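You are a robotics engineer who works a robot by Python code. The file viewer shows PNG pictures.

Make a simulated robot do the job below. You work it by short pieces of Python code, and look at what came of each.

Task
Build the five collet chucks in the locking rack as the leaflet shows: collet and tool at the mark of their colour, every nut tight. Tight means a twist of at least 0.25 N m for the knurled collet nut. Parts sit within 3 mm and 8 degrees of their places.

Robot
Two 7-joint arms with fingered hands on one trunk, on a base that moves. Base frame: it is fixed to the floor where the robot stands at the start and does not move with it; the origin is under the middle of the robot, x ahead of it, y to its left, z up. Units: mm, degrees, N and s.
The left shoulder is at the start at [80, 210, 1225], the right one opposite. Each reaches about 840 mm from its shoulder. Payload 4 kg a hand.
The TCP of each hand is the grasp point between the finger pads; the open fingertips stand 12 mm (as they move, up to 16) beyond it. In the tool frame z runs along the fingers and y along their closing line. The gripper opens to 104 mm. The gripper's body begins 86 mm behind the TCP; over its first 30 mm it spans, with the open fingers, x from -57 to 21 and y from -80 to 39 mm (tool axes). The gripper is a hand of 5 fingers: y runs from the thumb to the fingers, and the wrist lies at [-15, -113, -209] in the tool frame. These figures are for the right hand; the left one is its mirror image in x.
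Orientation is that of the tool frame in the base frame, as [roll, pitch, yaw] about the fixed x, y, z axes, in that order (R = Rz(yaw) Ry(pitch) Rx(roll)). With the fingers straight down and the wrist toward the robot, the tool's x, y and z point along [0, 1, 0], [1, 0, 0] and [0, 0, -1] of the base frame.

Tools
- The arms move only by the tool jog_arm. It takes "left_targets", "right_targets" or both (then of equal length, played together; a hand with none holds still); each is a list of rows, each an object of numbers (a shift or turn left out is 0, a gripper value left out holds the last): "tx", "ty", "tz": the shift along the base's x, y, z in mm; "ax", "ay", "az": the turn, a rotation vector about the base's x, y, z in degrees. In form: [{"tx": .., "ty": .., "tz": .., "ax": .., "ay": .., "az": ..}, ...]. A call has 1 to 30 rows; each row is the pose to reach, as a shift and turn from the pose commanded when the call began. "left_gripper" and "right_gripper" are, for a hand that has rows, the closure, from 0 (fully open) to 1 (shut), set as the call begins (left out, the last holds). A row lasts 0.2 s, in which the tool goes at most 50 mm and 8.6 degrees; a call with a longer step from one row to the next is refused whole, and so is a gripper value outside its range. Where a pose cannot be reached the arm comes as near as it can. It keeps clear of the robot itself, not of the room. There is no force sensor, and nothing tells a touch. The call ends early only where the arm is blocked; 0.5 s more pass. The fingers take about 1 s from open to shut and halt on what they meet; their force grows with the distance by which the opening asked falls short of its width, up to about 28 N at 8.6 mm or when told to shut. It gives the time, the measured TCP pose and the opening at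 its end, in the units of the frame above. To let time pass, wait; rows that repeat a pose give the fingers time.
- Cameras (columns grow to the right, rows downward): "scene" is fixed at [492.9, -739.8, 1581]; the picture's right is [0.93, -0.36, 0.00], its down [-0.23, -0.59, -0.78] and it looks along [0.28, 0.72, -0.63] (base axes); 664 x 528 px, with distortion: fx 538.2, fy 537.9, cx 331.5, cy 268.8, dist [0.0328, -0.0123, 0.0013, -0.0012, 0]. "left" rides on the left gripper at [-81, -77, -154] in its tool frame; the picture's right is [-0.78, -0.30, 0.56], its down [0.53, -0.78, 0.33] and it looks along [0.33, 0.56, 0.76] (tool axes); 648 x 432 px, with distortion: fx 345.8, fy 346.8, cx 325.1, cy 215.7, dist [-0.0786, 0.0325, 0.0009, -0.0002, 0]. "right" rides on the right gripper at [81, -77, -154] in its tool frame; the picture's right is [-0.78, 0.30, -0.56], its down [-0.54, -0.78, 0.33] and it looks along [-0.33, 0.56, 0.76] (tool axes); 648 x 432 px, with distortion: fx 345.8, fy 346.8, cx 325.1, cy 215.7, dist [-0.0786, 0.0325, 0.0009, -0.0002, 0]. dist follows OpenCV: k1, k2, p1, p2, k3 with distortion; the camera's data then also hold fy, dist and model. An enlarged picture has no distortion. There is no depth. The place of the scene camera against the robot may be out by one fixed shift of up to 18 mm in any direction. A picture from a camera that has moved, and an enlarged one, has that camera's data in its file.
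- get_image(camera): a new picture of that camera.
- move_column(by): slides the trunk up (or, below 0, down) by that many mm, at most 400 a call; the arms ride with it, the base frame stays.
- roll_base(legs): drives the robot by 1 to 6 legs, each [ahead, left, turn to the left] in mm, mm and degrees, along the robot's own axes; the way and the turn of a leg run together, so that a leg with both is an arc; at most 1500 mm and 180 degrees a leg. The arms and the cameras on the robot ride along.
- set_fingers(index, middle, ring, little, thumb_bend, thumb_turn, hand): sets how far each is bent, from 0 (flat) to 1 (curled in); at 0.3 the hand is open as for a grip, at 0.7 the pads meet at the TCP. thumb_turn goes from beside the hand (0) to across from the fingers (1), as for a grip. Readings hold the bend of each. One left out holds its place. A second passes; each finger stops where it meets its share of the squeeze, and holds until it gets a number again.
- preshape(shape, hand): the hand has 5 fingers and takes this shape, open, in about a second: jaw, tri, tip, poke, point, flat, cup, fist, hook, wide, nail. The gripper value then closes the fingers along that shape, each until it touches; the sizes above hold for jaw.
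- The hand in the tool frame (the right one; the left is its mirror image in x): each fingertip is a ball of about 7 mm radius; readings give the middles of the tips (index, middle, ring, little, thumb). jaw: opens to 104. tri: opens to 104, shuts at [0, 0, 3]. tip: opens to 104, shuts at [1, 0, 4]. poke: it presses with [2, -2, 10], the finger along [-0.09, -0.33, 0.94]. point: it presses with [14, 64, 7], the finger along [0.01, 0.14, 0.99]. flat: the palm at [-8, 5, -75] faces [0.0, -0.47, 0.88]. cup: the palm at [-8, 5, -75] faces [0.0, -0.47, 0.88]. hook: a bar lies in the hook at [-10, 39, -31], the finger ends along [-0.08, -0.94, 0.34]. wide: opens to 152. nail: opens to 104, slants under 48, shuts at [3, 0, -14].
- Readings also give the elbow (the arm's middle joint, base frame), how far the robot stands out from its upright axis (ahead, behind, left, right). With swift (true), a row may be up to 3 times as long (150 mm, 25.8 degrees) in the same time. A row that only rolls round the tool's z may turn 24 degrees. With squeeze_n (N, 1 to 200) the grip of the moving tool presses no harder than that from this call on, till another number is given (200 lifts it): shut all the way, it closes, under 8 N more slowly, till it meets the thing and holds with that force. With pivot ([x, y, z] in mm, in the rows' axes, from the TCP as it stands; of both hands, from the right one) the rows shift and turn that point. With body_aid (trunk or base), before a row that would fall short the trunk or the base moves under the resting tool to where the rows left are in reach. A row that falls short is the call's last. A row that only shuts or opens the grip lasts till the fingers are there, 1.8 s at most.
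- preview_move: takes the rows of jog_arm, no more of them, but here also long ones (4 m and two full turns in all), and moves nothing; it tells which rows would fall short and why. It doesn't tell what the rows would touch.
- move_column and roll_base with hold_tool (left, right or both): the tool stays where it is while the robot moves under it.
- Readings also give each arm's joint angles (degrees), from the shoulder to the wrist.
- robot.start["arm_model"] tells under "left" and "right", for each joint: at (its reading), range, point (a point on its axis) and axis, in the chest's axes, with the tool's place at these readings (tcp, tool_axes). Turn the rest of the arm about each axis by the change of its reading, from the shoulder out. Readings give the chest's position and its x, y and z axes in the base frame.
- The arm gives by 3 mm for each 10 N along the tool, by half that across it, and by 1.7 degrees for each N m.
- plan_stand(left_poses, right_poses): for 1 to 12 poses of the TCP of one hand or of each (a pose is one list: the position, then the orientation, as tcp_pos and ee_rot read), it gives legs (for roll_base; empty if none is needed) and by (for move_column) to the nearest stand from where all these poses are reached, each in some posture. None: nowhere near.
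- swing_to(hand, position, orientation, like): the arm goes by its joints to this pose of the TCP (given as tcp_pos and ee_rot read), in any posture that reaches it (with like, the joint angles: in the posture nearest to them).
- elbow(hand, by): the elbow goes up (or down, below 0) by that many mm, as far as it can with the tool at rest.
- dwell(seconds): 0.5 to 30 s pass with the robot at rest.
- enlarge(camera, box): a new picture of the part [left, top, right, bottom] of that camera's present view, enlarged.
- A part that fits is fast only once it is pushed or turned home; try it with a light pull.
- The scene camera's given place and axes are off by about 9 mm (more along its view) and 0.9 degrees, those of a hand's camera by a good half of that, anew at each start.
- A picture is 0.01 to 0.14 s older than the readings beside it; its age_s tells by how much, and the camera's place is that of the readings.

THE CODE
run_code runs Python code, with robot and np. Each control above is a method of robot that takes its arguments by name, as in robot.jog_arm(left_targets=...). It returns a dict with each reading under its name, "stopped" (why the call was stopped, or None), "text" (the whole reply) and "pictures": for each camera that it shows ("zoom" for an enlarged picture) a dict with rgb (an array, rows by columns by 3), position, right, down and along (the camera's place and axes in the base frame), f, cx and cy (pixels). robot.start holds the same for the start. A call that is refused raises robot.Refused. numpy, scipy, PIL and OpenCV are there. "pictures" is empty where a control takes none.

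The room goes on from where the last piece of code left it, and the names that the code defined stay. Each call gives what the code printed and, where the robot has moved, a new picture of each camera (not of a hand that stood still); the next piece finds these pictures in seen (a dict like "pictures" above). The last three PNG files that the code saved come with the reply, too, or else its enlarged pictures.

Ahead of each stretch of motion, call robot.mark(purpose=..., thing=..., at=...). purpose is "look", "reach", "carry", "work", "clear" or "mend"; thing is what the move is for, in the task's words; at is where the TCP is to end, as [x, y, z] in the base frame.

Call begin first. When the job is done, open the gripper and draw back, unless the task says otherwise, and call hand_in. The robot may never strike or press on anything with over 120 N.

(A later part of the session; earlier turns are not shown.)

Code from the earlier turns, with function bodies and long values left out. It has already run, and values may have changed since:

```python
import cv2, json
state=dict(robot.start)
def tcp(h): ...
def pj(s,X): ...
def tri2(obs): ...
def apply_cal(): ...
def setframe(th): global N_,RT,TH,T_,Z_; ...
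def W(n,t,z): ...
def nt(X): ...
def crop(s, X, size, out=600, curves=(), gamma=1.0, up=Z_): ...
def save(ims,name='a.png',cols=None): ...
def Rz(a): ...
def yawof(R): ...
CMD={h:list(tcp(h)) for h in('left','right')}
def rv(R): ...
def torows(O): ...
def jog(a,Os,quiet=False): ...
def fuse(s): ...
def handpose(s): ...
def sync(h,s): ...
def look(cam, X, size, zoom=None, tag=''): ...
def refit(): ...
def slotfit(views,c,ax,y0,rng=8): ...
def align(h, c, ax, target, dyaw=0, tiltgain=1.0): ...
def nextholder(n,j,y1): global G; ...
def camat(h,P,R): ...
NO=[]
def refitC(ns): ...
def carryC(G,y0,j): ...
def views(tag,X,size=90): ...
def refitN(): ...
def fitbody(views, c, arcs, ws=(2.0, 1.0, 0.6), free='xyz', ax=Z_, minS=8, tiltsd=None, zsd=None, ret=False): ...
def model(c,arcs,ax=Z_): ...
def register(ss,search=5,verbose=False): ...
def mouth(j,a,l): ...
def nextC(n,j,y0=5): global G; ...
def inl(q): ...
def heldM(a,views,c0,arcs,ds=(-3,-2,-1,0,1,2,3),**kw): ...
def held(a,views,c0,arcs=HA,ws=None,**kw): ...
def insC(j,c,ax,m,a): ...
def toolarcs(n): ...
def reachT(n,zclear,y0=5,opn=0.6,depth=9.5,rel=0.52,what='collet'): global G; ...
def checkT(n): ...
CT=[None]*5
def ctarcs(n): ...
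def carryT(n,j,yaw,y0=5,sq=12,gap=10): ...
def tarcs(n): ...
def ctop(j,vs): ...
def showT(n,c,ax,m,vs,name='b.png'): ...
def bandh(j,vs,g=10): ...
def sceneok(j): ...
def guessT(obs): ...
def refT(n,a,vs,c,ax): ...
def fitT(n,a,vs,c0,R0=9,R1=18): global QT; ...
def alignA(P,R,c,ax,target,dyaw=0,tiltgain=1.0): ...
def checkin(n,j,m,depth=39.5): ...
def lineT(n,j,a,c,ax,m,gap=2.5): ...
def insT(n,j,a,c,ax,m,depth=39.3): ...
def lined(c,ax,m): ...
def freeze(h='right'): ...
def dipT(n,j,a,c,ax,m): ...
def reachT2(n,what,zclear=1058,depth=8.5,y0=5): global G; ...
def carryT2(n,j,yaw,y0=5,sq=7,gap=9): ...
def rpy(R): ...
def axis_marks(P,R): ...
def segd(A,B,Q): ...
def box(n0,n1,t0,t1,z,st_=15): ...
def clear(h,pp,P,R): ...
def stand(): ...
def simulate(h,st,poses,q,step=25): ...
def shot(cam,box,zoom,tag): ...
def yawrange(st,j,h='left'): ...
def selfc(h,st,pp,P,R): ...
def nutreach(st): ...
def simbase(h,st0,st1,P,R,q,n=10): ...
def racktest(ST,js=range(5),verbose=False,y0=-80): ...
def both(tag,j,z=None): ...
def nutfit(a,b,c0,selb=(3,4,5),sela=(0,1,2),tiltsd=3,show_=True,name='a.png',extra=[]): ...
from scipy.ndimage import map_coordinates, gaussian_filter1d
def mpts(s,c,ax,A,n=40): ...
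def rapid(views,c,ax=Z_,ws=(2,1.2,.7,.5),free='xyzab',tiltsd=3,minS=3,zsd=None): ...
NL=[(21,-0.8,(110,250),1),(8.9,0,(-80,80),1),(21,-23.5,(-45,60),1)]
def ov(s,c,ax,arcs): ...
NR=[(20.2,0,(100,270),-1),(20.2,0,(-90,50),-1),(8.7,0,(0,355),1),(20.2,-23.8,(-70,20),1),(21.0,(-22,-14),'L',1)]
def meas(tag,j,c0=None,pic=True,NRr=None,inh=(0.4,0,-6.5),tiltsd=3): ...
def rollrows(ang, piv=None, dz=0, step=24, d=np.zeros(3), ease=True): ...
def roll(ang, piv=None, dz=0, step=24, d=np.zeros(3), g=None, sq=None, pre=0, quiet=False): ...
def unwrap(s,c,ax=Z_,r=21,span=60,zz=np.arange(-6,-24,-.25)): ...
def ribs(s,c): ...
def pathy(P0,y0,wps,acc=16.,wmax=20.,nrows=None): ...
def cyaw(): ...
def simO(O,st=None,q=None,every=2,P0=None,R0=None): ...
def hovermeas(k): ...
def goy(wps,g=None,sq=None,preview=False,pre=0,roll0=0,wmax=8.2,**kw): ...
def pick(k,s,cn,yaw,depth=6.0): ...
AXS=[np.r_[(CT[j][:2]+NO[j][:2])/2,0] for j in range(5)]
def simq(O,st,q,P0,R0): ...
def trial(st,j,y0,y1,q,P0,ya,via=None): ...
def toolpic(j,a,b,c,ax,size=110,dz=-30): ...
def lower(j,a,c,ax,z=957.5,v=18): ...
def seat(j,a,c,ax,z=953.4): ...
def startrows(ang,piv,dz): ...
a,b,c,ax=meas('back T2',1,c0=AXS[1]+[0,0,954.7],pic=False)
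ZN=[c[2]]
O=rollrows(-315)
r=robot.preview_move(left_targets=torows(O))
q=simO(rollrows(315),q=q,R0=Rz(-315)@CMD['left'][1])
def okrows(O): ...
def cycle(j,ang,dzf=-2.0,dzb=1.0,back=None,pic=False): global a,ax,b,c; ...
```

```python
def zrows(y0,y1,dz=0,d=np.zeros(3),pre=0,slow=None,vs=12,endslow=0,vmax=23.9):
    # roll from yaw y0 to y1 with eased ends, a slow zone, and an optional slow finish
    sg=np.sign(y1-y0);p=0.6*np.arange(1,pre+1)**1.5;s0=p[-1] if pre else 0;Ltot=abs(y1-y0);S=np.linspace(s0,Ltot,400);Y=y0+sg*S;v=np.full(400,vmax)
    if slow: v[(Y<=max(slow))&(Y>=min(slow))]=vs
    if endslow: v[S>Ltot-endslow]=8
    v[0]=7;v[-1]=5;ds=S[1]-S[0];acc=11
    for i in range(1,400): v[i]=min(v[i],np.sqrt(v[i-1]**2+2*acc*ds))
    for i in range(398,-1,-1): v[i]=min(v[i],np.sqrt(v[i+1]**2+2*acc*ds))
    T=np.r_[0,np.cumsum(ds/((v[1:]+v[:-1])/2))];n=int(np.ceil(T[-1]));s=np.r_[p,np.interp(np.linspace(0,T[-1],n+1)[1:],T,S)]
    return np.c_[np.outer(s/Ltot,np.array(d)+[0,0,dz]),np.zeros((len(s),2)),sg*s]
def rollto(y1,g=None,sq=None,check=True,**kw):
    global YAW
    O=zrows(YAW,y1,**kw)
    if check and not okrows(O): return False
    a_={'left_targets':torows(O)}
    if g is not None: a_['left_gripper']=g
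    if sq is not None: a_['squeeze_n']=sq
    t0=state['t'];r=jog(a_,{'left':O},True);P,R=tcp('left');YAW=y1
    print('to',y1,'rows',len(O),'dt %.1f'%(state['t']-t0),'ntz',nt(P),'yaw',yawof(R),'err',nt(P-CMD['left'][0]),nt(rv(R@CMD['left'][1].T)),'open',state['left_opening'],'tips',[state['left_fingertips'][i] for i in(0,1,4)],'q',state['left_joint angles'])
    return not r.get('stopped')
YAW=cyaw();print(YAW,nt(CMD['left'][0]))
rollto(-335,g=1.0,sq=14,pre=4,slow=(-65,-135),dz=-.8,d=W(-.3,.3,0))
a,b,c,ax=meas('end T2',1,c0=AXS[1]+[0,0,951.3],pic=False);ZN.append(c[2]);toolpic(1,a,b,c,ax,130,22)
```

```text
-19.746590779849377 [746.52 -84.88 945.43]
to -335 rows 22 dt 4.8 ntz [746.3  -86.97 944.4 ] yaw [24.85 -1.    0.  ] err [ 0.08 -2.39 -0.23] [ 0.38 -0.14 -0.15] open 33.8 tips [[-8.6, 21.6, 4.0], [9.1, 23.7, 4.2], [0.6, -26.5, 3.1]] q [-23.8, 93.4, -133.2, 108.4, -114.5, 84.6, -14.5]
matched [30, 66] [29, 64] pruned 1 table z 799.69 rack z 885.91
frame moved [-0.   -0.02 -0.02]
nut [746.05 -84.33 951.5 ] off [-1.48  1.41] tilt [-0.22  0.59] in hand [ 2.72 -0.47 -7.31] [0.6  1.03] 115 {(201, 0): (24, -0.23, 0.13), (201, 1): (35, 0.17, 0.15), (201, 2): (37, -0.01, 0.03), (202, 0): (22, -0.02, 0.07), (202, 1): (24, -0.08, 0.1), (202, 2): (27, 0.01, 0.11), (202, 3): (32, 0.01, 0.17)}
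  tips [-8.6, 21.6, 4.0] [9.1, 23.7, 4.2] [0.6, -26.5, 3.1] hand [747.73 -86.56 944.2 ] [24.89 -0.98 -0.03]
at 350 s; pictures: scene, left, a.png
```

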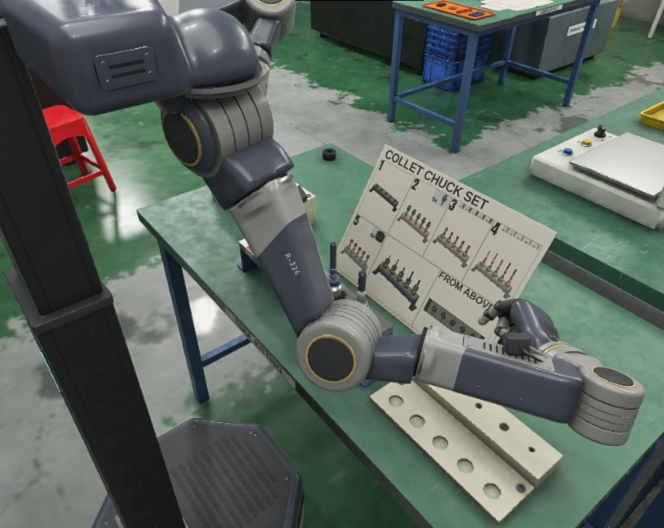

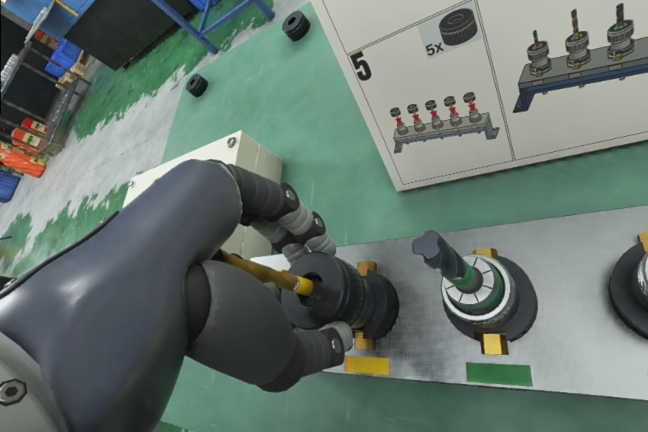

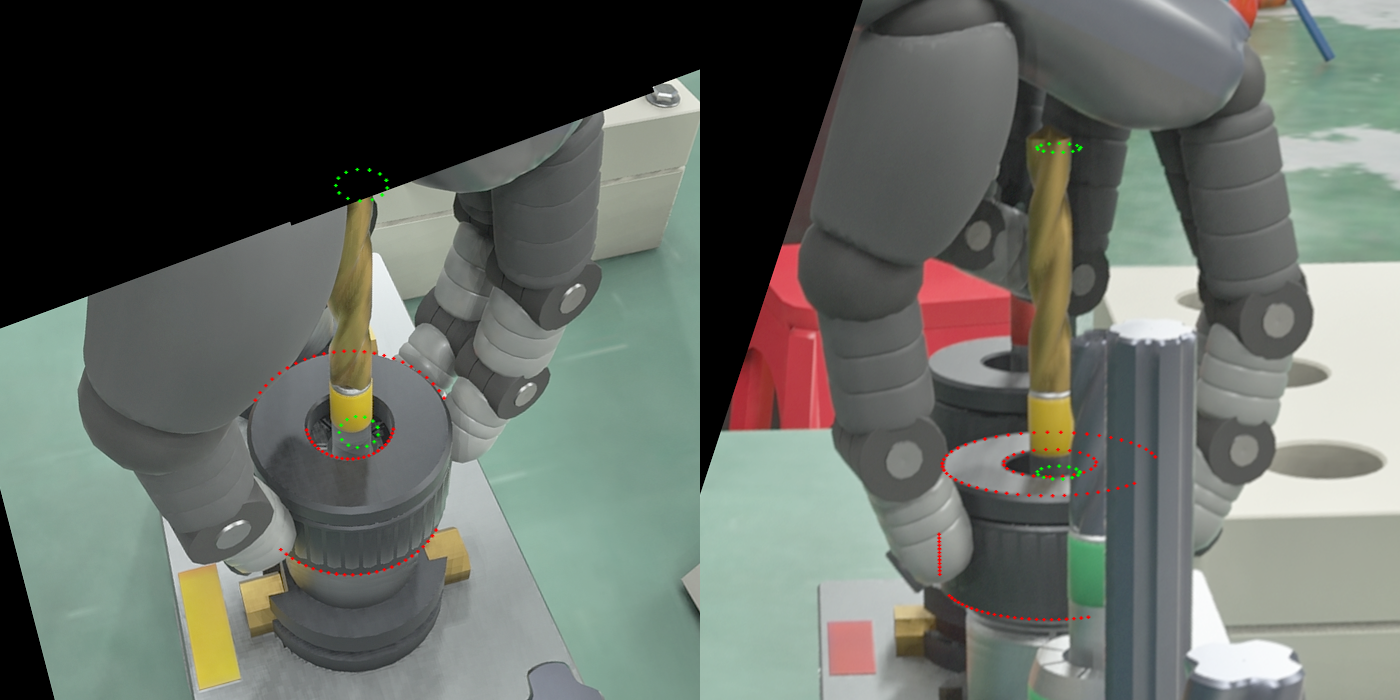

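```python
def lm(tag,z):
    s=shot('left',[230,100,648,432],3,tag);register([s]);apply_cal();P,R=handpose(s)
    cc,_,q=max([rapid([(s,NL)],np.r_[(P+W(dn,dt,0))[:2],z],free='xy',ws=(2.5,1.2,.6)) for dn,dt in((0,0),(2,0),(-2,0),(0,2),(0,-2))],key=lambda o:inl(o[2]))
    print('   ',tag,'nut',nt(cc),'in hand',R.T@(cc-P),'hand',nt(P),ribs(s,cc),round(inl(q)));return s,cc
print(ribs(a,c))
rollto(-120,g=.47,pre=3,dz=.6)
s1,_=lm('open',951.5)
rollto(-203,g=1.0,sq=14,pre=4,dz=-.4)
a,b,c,ax=meas('mid T2',1,c0=AXS[1]+[0,0,951.1],pic=False);print(ribs(a,c));toolpic(1,a,b,c,ax,130,22)
```

```text
{'world': 9.94, 'inhand': 5.05, 'yaw': 24.89, 'S': 0.62}
to -120 rows 14 dt 4.0 ntz [746.27 -83.93 945.3 ] yaw [-120.25   -0.6    -0.3 ] err [0.05 0.65 0.07] [ 0.11 -0.05 -0.25] open 54.5 tips [[-8.0, 33.9, 3.7], [7.7, 35.0, 3.8], [-0.5, -34.7, 2.7]] q [25.9, 81.7, -119.5, 100.3, -66.1, 39.3, 114.5]
matched [11] [11] pruned 1 table z 799.71 rack z 885.92
frame moved [0.02 0.   0.01]
    open nut [746.46 -85.   951.5 ] in hand [ 0.78  0.2  -6.62] hand [745.81 -84.49 944.88] {'world': 9.69, 'inhand': 9.98, 'yaw': -120.28, 'S': 0.79} 45
to -203 rows 9 dt 2.3 ntz [745.53 -85.38 944.7 ] yaw [156.66  -0.8   -0.4 ] err [-0.7  -0.8  -0.13] [ 0.14  0.03 -0.35] open 34.9 tips [[-7.7, 22.8, 3.3], [9.1, 23.1, 4.2], [-1.2, -25.7, 2.0]] q [-4.0, 80.2, -112.7, 75.1, -62.9, 88.2, 51.4]
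matched [7, 66] [7, 65] pruned 2 table z 799.70 rack z 885.91
frame moved [-0.02 -0.03 -0.01]
nut [745.71 -85.61 950.09] off [-1.81  0.15] tilt [-0.43 -0.32] in hand [ 1.02  0.11 -5.49] [-0.02  1.06] 109 {(204, 0): (36, -0.04, 0.04), (204, 1): (26, -0.17, 0.11), (204, 2): (39, 0.0, 0.04), (205, 0): (16, -0.08, 0.35), (205, 1): (25, -0.04, 0.23), (205, 2): (15, -0.07, 0.12), (205, 3): (28, -0.01, 0.17), (205, 4): (6, 0.16, 0.21)}
  tips [-7.7, 22.8, 3.3] [9.1, 23.1, 4.2] [-1.2, -25.7, 2.0] hand [746.17 -84.65 944.61] [156.6   -0.79  -0.48]
{'world': 2.38, 'inhand': 5.79, 'yaw': 156.6, 'S': 0.99}
at 356 s; pictures: scene, left, a.png
```

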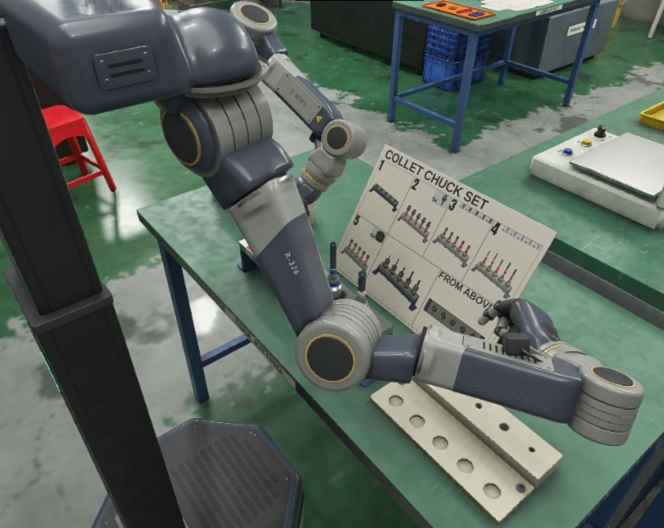

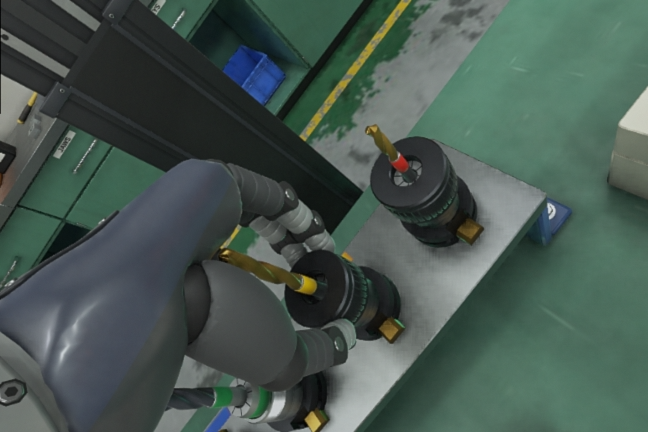

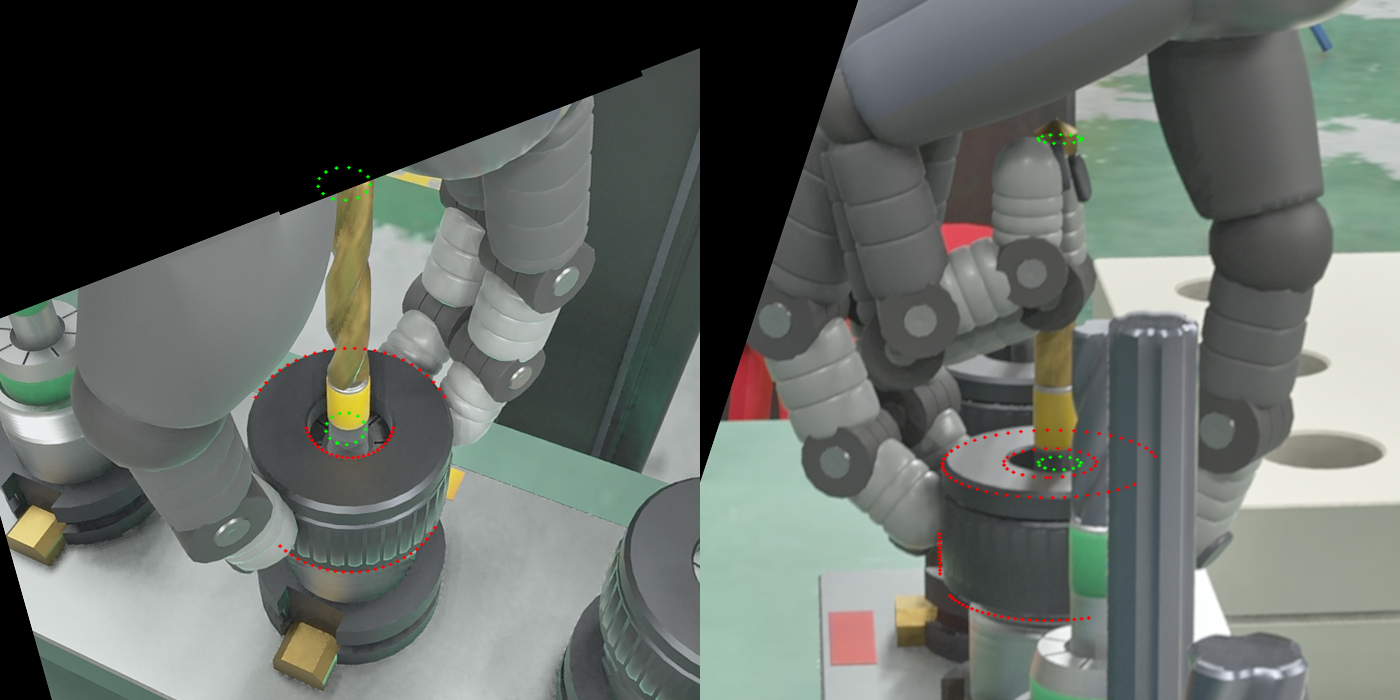

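```python
def gridscore(s,c,arcs,dirs,rng,step=.2):
    if 'g' not in s: s['g']=cv2.GaussianBlur((255*(s['img'].astype(np.float32).mean(2)/255)**.7),(0,0),0.7)
    if 'gx' not in s: s['gy'],s['gx']=np.gradient(cv2.GaussianBlur(s['g'],(0,0),.8))
    U=[];Nn=[];Pl=[]
    for A in arcs:
        P,D,Tn=mpts(s,c,Z_,A);u=pj(s,P);t=pj(s,P+.1*Tn)-u;nn=np.c_[t[:,1],-t[:,0]];nn/=np.linalg.norm(nn,axis=1)[:,None];nn*=np.sign(((pj(s,P+.1*D)-u)*nn).sum(1))[:,None];U.append(u);Nn.append(nn*A[3])
    U=np.vstack(U);Nn=np.vstack(Nn);J=np.array([pj(s,c+d)-pj(s,c) for d in dirs]);g=np.arange(-rng,rng+1e-6,step);G=np.stack(np.meshgrid(g,g,indexing='ij'),-1).reshape(-1,2)
    Q=U[None]+(G@J)[:,None];gx=map_coordinates(s['gx'],[Q[...,1],Q[...,0]],order=1);gy=map_coordinates(s['gy'],[Q[...,1],Q[...,0]],order=1)
    sc=np.tanh((gx*Nn[:,0]+gy*Nn[:,1])/4).mean(1);k=sc.argmax();return c+G[k]@np.array(dirs),sc[k]
def fit2(a,b,c0,NRr=None,tiltsd=2):
    NRr=NRr or NR;ca,sa=gridscore(a,c0,NL,[N_,T_],3.5);cb,sb=gridscore(b,c0,NRr,[N_,Z_],3)
    c1,_=tri2([(a,*pj(a,ca)),(b,*pj(b,cb))]);return rapid([(a,NL),(b,NRr)],c1,ws=(.8,.6,.5),tiltsd=tiltsd)+((round(sa,2),round(sb,2)),cb)
def meas(tag,j,c0=None,pic=True,NRr=None,inh=(0.4,0,-6.5),tiltsd=2):
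    a,b=both(tag,j);P,R=handpose(a);NRr=NRr or NR
    c0=P+R@np.array(inh) if c0 is None else c0
    c,ax,q,sc,cb=fit2(a,b,c0,NRr,tiltsd);A=np.r_[(CT[j][:2]+NO[j][:2])/2,0]
    print('nut',nt(c),'off',nt(c-A)[:2],'tilt',np.degrees(nt(ax)[:2]),'in hand',R.T@(c-P),np.degrees(R.T@ax)[:2],'fit',round(inl(q)),sc,'side z %.2f'%cb[2],'over nose %.2f'%(c[2]-NO[j][2]));print('  tips',state['left_fingertips'][0],state['left_fingertips'][1],state['left_fingertips'][4],'hand',nt(P),yawof(R))
    if pic: save([crop(a,c-[0,0,15],90,700,ov(a,c,ax,NL),gamma=.6),crop(b,c-[0,0,15],90,700,ov(b,c,ax,NRr),gamma=.6)])
    return a,b,c,ax
o=fit2(a,b,AXS[1]+[0,0,951.1]);print(nt(o[0]),o[3],nt(o[4]))
rollto(-335,dz=-.4)
a,b,c,ax=meas('end T2',1,c0=AXS[1]+[0,0,950.6]);print(ribs(a,c));ZN.append(c[2])
```

```text
[746.26 -85.3  951.06] (np.float64(0.37), np.float64(0.48)) [746.71 -85.76 951.1 ]
to -335 rows 7 dt 2.0 ntz [745.84 -85.37 944.9 ] yaw [24.85 -0.9  -0.2 ] err [-0.38 -0.79  0.47] [ 0.16 -0.13 -0.15] open 34.0 tips [[-9.2, 23.3, 4.2], [9.1, 23.1, 4.2], [-1.2, -25.7, 2.0]] q [-23.6, 93.2, -133.2, 108.7, -114.9, 84.7, -14.0]
matched [31, 65] [30, 64] pruned 2 table z 799.67 rack z 885.89
frame moved [-0.01 -0.01 -0.02]
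nut [746.61 -84.97 950.18] off [-0.9   0.81] tilt [ 0.8  -0.11] in hand [ 0.41  0.29 -5.87] [-0.64  1.58] fit 110 (np.float64(0.32), np.float64(0.37)) side z 950.20 over nose 18.58
  tips [-9.2, 23.3, 4.2] [9.1, 23.1, 4.2] [-1.2, -25.7, 2.0] hand [746.62 -85.45 944.31] [24.79 -0.91 -0.2 ]
{'world': 8.82, 'inhand': 4.03, 'yaw': 24.79, 'S': 0.71}
at 358 s; pictures: scene, left, a.png
```

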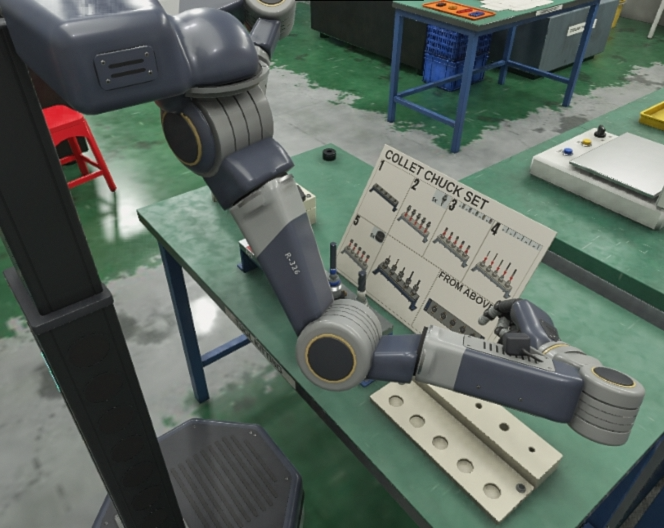

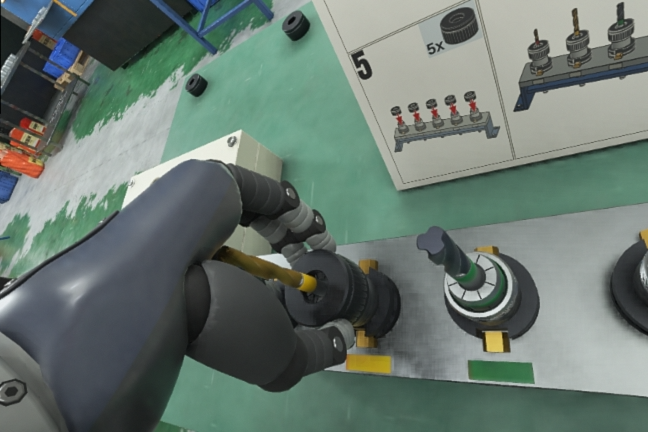

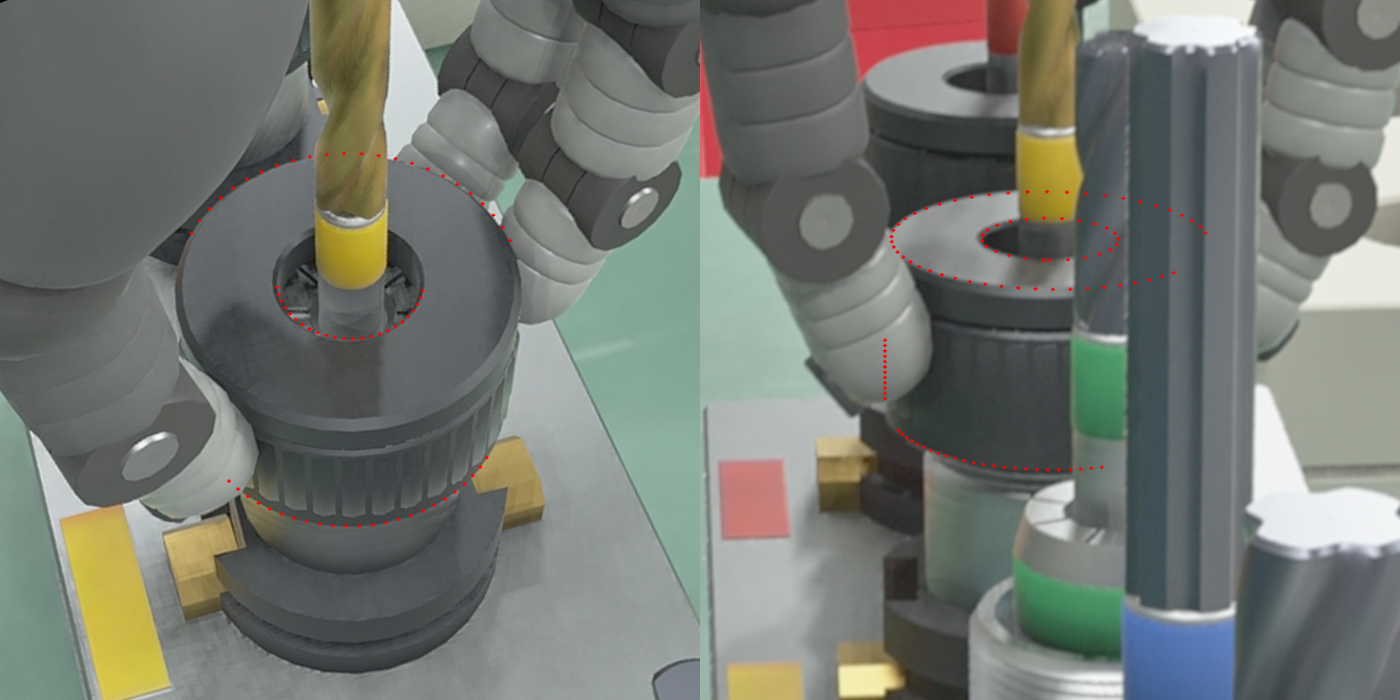

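```python
rollto(-120,g=.47,pre=2,dz=.2,d=W(.7,-.5,0))
rollto(-335,g=1.0,sq=200,pre=4,dz=-1.0,endslow=70)
a,b,c,ax=meas('tight T2',1,c0=AXS[1]+[0,0,949.6]);print(ribs(a,c),'lag',yawof(handpose(a)[1])[0]-24.8)
```

```text
to -120 rows 13 dt 3.2 ntz [747.28 -84.76 944.2 ] yaw [-120.15   -0.5    -0.4 ] err [ 0.36  0.32 -0.43] [ 0.24 -0.01 -0.15] open 54.2 tips [[-8.1, 33.9, 4.4], [8.7, 35.2, 4.1], [0.7, -35.2, 3.5]] q [26.3, 80.0, -118.9, 99.7, -68.2, 40.1, 115.1]
to -335 rows 20 dt 4.3 ntz [745.44 -84.62 943.3 ] yaw [25.05 -0.6  -0.4 ] err [-1.48  0.46 -0.33] [-0.15  0.06  0.05] open 30.5 tips [[-8.6, 23.4, 5.0], [9.2, 23.5, 3.3], [-1.3, -24.5, 3.0]] q [-22.9, 93.2, -132.7, 108.9, -115.0, 84.9, -14.4]
matched [30, 65] [29, 65] pruned 1 table z 799.67 rack z 885.88
frame moved [-0. -0. -0.]
nut [747.1  -85.03 949.53] off [-0.41  0.75] tilt [-0.08  0.3 ] in hand [-0.77  0.31 -6.  ] [0.01 0.7 ] fit 130 (np.float64(0.3), np.float64(0.39)) side z 949.80 over nose 17.93
  tips [-8.6, 23.4, 5.0] [9.2, 23.5, 3.3] [-1.3, -24.5, 3.0] hand [746.57 -84.46 943.52] [25.13 -0.65 -0.3 ]
{'world': 9.89, 'inhand': 4.76, 'yaw': 25.13, 'S': 0.73} lag 0.33241811069682825
at 365 s; pictures: scene, left, a.png
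```

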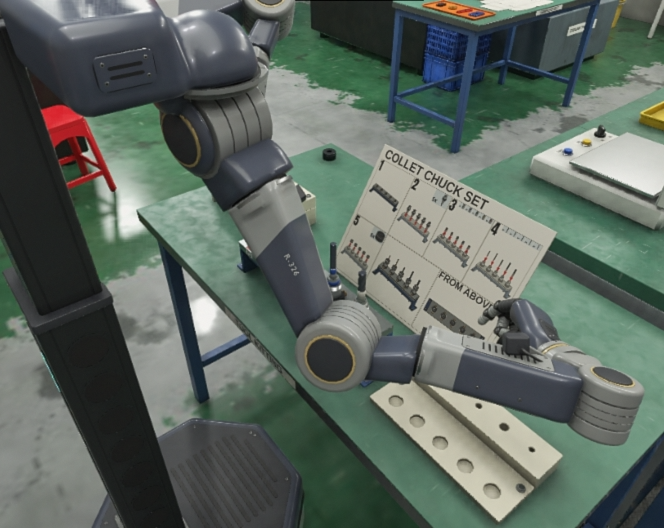

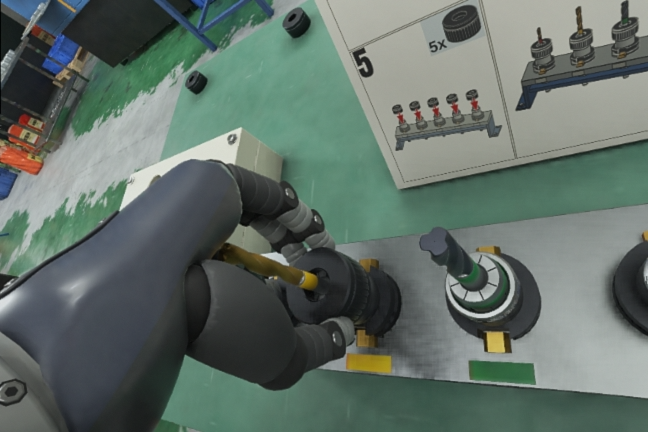

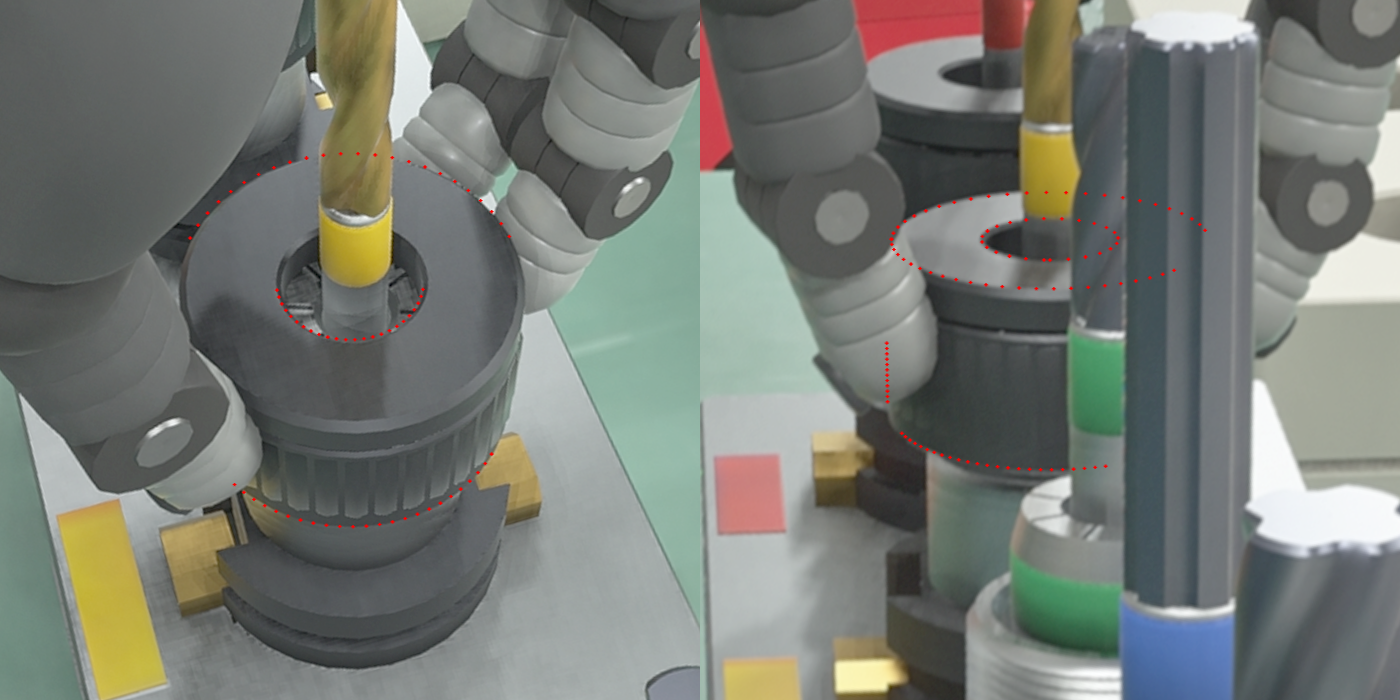

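```python
rollto(-363,dz=-.1,endslow=70)
a,b,c,ax=meas('tight T2',1,c0=AXS[1]+[0,0,949.5]);print(ribs(a,c),'lag',yawof(handpose(a)[1])[0]+3.2)
```

```text
to -363 rows 4 dt 1.3 ntz [746.38 -84.28 942.7 ] yaw [-2.75 -0.7   0.1 ] err [-0.54  0.8  -0.83] [ 0.39 -0.    0.25] open 30.7 tips [[-8.6, 23.4, 5.0], [8.9, 22.0, 4.1], [-2.2, -23.8, 3.1]] q [-18.6, 95.4, -140.0, 118.1, -136.6, 76.5, -26.7]
matched [39, 66] [38, 65] pruned 2 table z 799.66 rack z 885.87
frame moved [ 0.01 -0.   -0.01]
nut [747.31 -85.26 949.48] off [-0.21  0.52] tilt [0.24 0.09] in hand [-1.49  0.48 -6.02] [0.06 0.96] fit 106 (np.float64(0.44), np.float64(0.51)) side z 949.70 over nose 17.89
  tips [-8.6, 23.4, 5.0] [8.9, 22.0, 4.1] [-2.2, -23.8, 3.1] hand [746.98 -83.76 943.45] [-2.87 -0.72 -0.04]
{'world': 6.36, 'inhand': 9.23, 'yaw': -2.87, 'S': 0.79} lag 0.3329108861728698
at 366 s; pictures: scene, left, a.png
```

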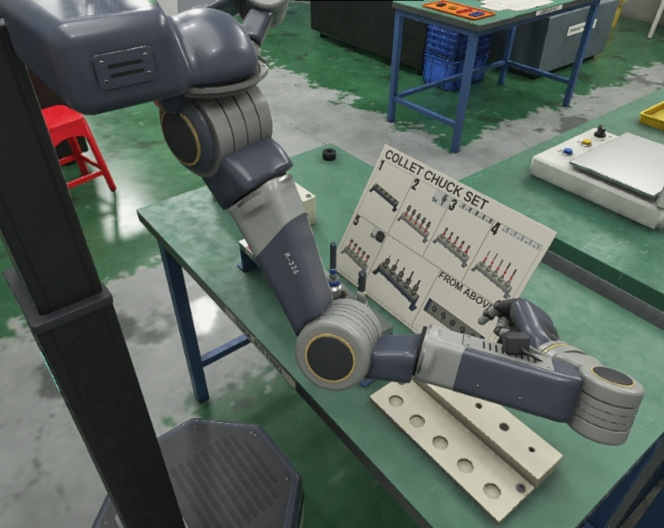

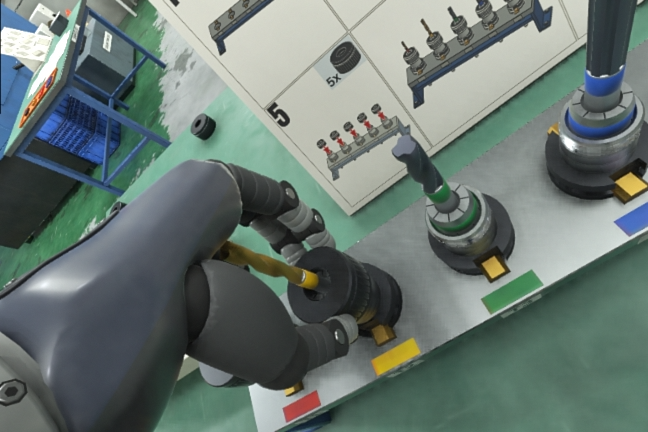

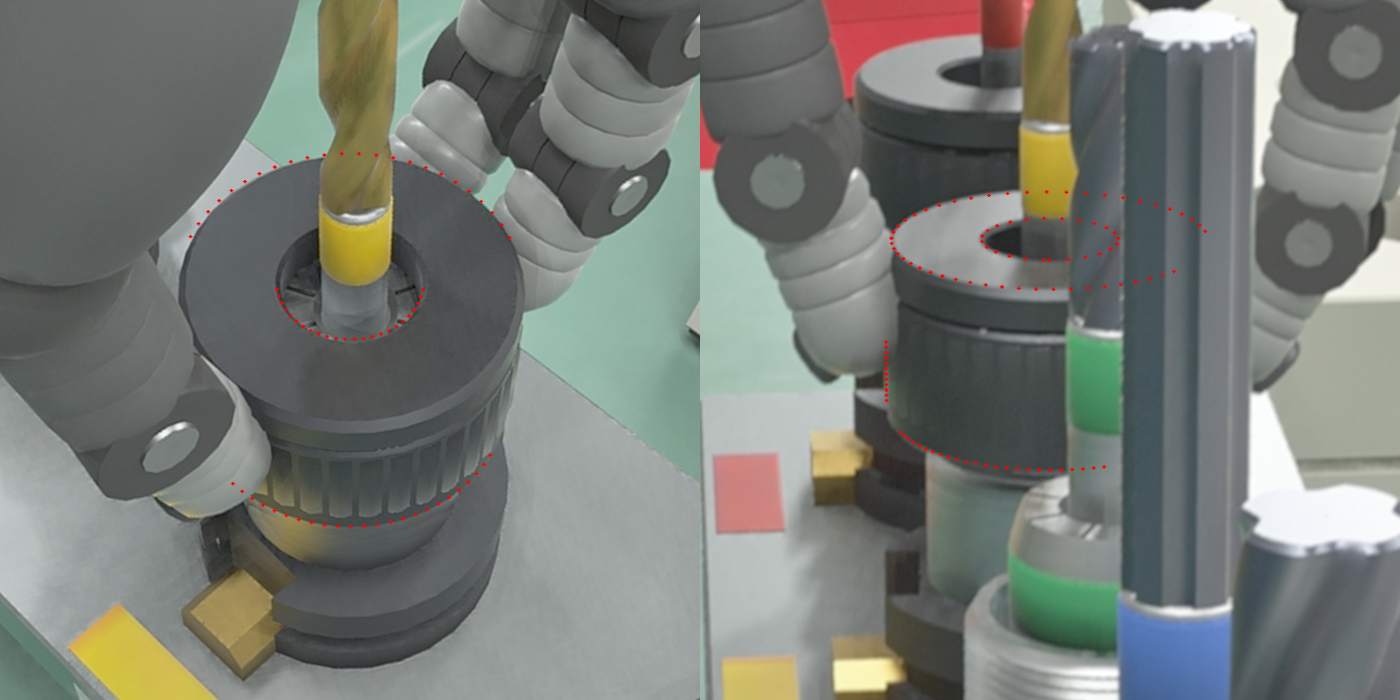

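```python
print(state["left joints allow a turn about the tool's z of"])
rollto(-278,g=.47,pre=2,dz=.3)
s1,_=lm('open',949.5)
rollto(-335,g=1.0,sq=200,pre=4,dz=-.4,endslow=70)
a,b,c,ax=meas('tight T2',1,c0=AXS[1]+[0,0,949.5]);print(ribs(a,c),'lag',yawof(handpose(a)[1])[0]-24.8)
```

```text
[30.0, -300.0]
to -278 rows 7 dt 1.9 ntz [746.81 -85.98 943.3 ] yaw [82.15 -1.   -0.2 ] err [-0.11 -0.89 -0.53] [0.29 0.05 0.15] open 55.1 tips [[-8.2, 35.3, 3.6], [8.1, 34.6, 3.4], [-1.8, -34.7, 3.1]] q [-18.5, 80.7, -115.5, 85.6, -92.1, 101.5, 9.5]
matched [9] [9] pruned 0 table z 799.66 rack z 885.87
frame moved [-0.01 -0.01 -0.  ]
    open nut [747.11 -85.21 949.5 ] in hand [ 0.17  0.24 -6.01] hand [747.28 -85.38 943.49] {'world': 6.92, 'inhand': 4.76, 'yaw': 82.16, 'S': 0.54} 63
to -335 rows 11 dt 2.6 ntz [745.96 -83.94 943.4 ] yaw [25.35 -0.7  -0.  ] err [-0.96  1.14 -0.03] [0.25 0.14 0.35] open 29.7 tips [[-9.8, 23.9, 3.9], [11.0, 21.1, 3.3], [-4.9, -23.9, 2.8]] q [-20.2, 88.9, -129.6, 108.3, -118.3, 89.2, -16.1]
matched [29, 65] [28, 64] pruned 1 table z 799.66 rack z 885.87
frame moved [ 0.    0.01 -0.  ]
nut [747.24 -85.29 949.56] off [-0.28  0.5 ] tilt [-0.21  0.06] in hand [-1.74  0.44 -6.09] [0.08 0.54] fit 114 (np.float64(0.24), np.float64(0.32)) side z 949.70 over nose 17.98
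  tips [-9.8, 23.9, 3.9] [11.0, 21.1, 3.3] [-4.9, -23.9, 2.8] hand [746.17 -83.88 943.47] [25.46 -0.7  -0.07]
{'world': 1.4, 'inhand': 5.95, 'yaw': 25.46, 'S': 0.92} lag 0.6562908408115931
at 371 s; pictures: scene, left, a.png
```

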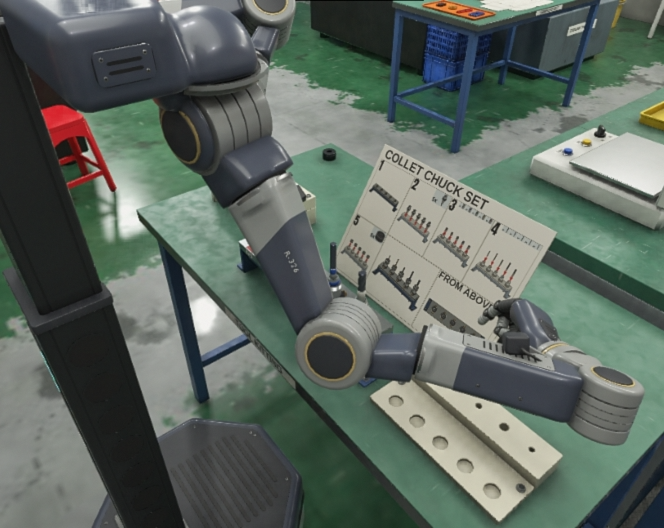

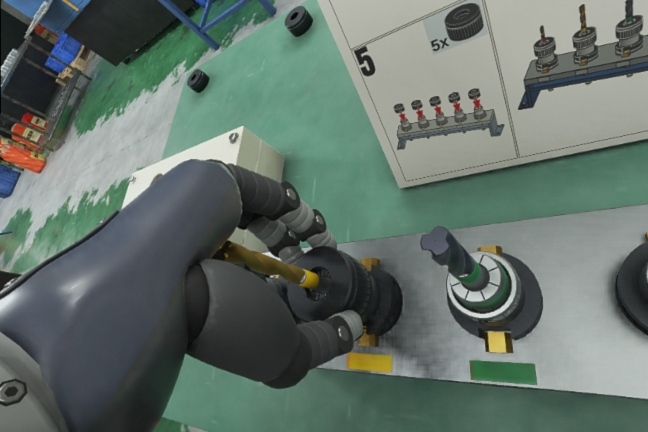

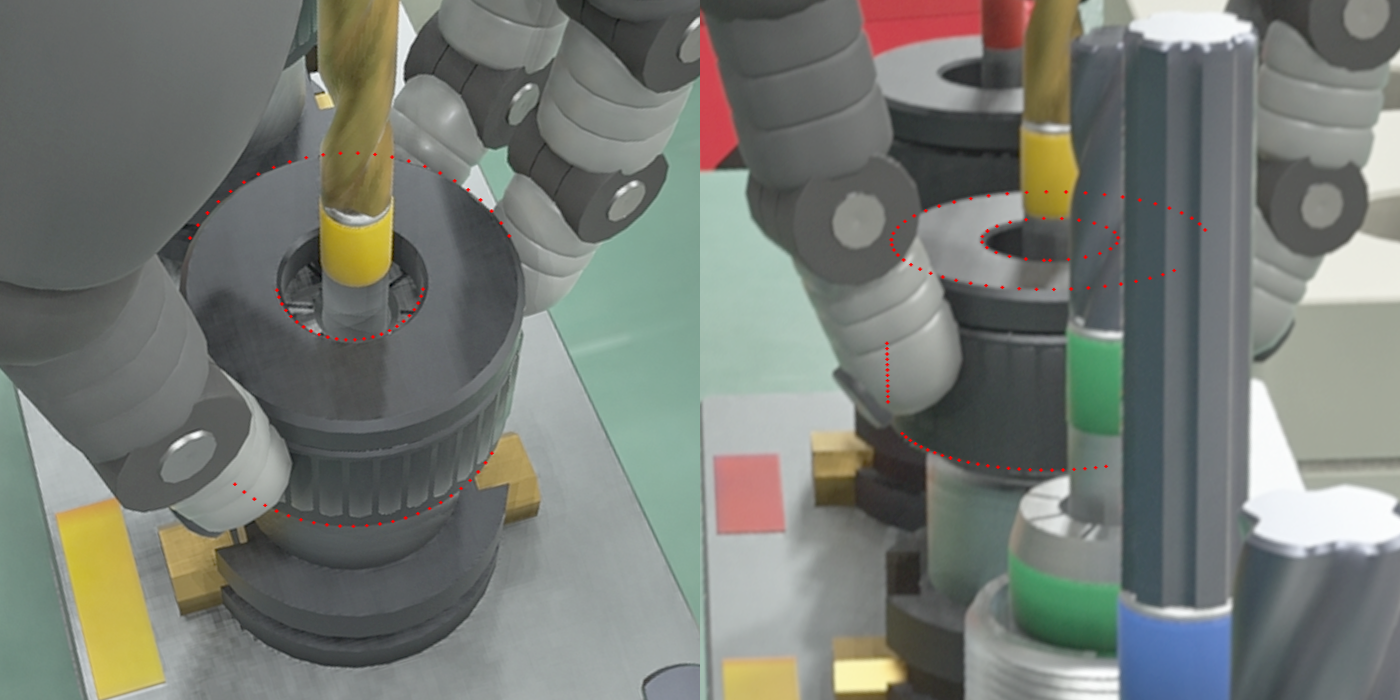

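```python
rollto(-342,endslow=70)
s1,_=lm('twist',949.5);print('lag',yawof(handpose(s1)[1])[0]-17.8)
```

```text
to -342 rows 1 dt 0.7 ntz [746.31 -84.15 943.3 ] yaw [18.65 -0.7  -0.2 ] err [-0.61  0.93 -0.13] [0.08 0.04 0.65] open 29.7 tips [[-9.8, 23.9, 3.9], [11.0, 21.1, 3.3], [-3.6, -24.2, 3.6]] q [-19.7, 90.1, -131.8, 110.8, -122.5, 86.5, -18.9]
matched [14] [14] pruned 1 table z 799.66 rack z 885.87
frame moved [-0.01 -0.   -0.  ]
    twist nut [747.35 -85.18 949.5 ] in hand [-1.45  0.59 -6.25] hand [746.41 -84.   943.24] {'world': 4.13, 'inhand': 5.38, 'yaw': 18.75, 'S': 0.66} 68
lag 0.9487553894095377
at 372 s; pictures: scene, left, 1722_zoom.png, 1723_zoom.png, 1724_zoom.png
```

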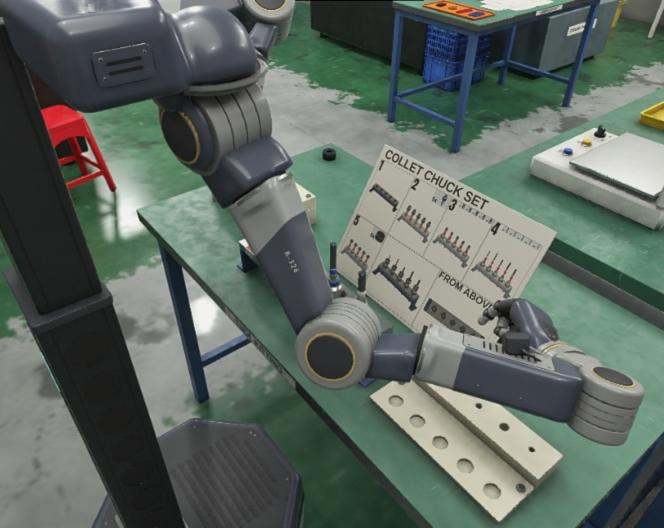

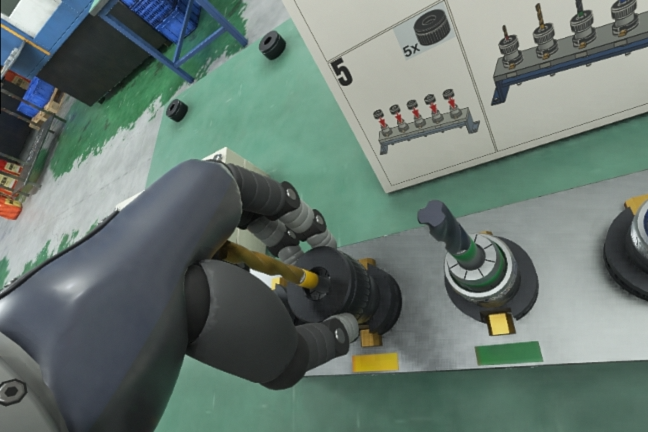

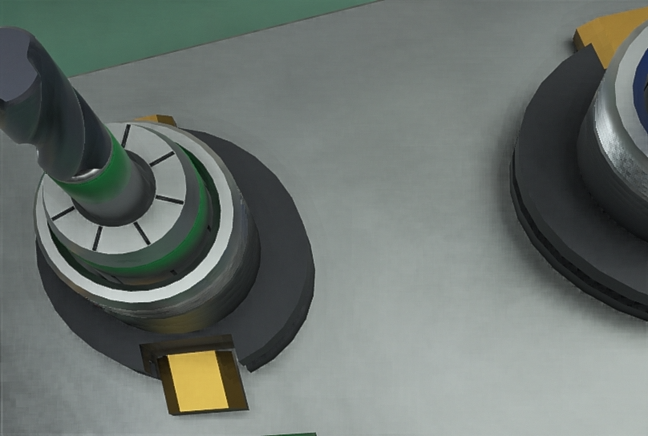

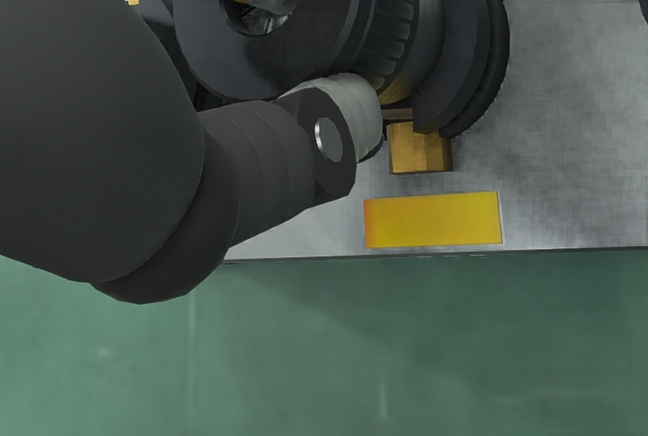

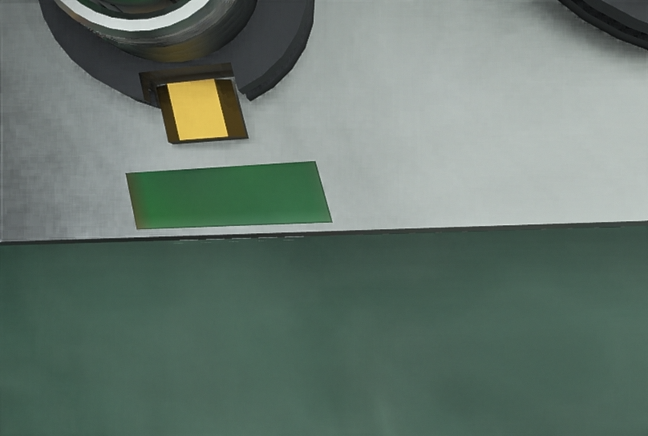

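```python
rollto(-348,endslow=70)
s1,_=lm('twist',949.5);yl=yawof(handpose(s1)[1])[0]
robot.mark(purpose='clear',thing='collet nut',at=[float(x) for x in AXS[1]+[0,0,1050]])
O=np.array([[0,0,.3,0,0,0],[0,0,1,0,0,0],[0,0,3,0,0,0]],float);r=jog({'left_targets':torows(O),'left_gripper':.45},{'left':O})
a,b,c,ax=meas('rel T2',1,c0=AXS[1]+[0,0,949.5]);print(ribs(a,c),'spring back',yl-yawof(handpose(a)[1])[0])
```

```text
to -348 rows 1 dt 0.5 ntz [746.46 -83.68 943.1 ] yaw [12.95 -0.8   0.1 ] err [-0.47  1.4  -0.33] [0.4  0.   0.95] open 29.7 tips [[-9.8, 23.9, 3.9], [10.4, 22.1, 2.8], [-2.1, -24.3, 3.1]] q [-19.5, 91.1, -133.8, 112.7, -126.0, 84.5, -21.3]
matched [15] [14] pruned 1 table z 799.66 rack z 885.87
frame moved [-0.01  0.01  0.  ]
    twist nut [747.47 -85.08 949.5 ] in hand [-1.54  0.6  -6.34] hand [746.63 -83.69 943.16] {'world': 7.55, 'inhand': 4.45, 'yaw': 13.1, 'S': 0.74} 62
left rows 3 t 374.1 ntz [747.37 -85.83 946.3 ] ypr [11.96 -0.8  -0.4 ] err [ 0.45 -0.75 -0.13] [-0.09 -0.11 -0.05] open 58.2 q [-19.1, 91.8, -133.9, 113.7, -126.9, 84.0, -21.4]
matched [34, 66] [34, 65] pruned 3 table z 799.66 rack z 885.87
frame moved [-0. -0. -0.]
nut [747.21 -84.94 949.41] off [-0.3   0.85] tilt [0.3  0.25] in hand [-0.01  0.19 -3.31] [-0.31  1.1 ] fit 108 (np.float64(0.33), np.float64(0.53)) side z 949.70 over nose 17.82
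  tips [-8.5, 36.2, 4.3] [9.2, 35.6, 4.2] [-0.1, -37.3, 3.0] hand [747.07 -84.99 946.09] [11.93 -0.75 -0.49]
{'world': 8.99, 'inhand': 7.06, 'yaw': 11.93, 'S': 0.78} spring back 1.1755985456886595
at 374 s; pictures: scene, left, a.png
```

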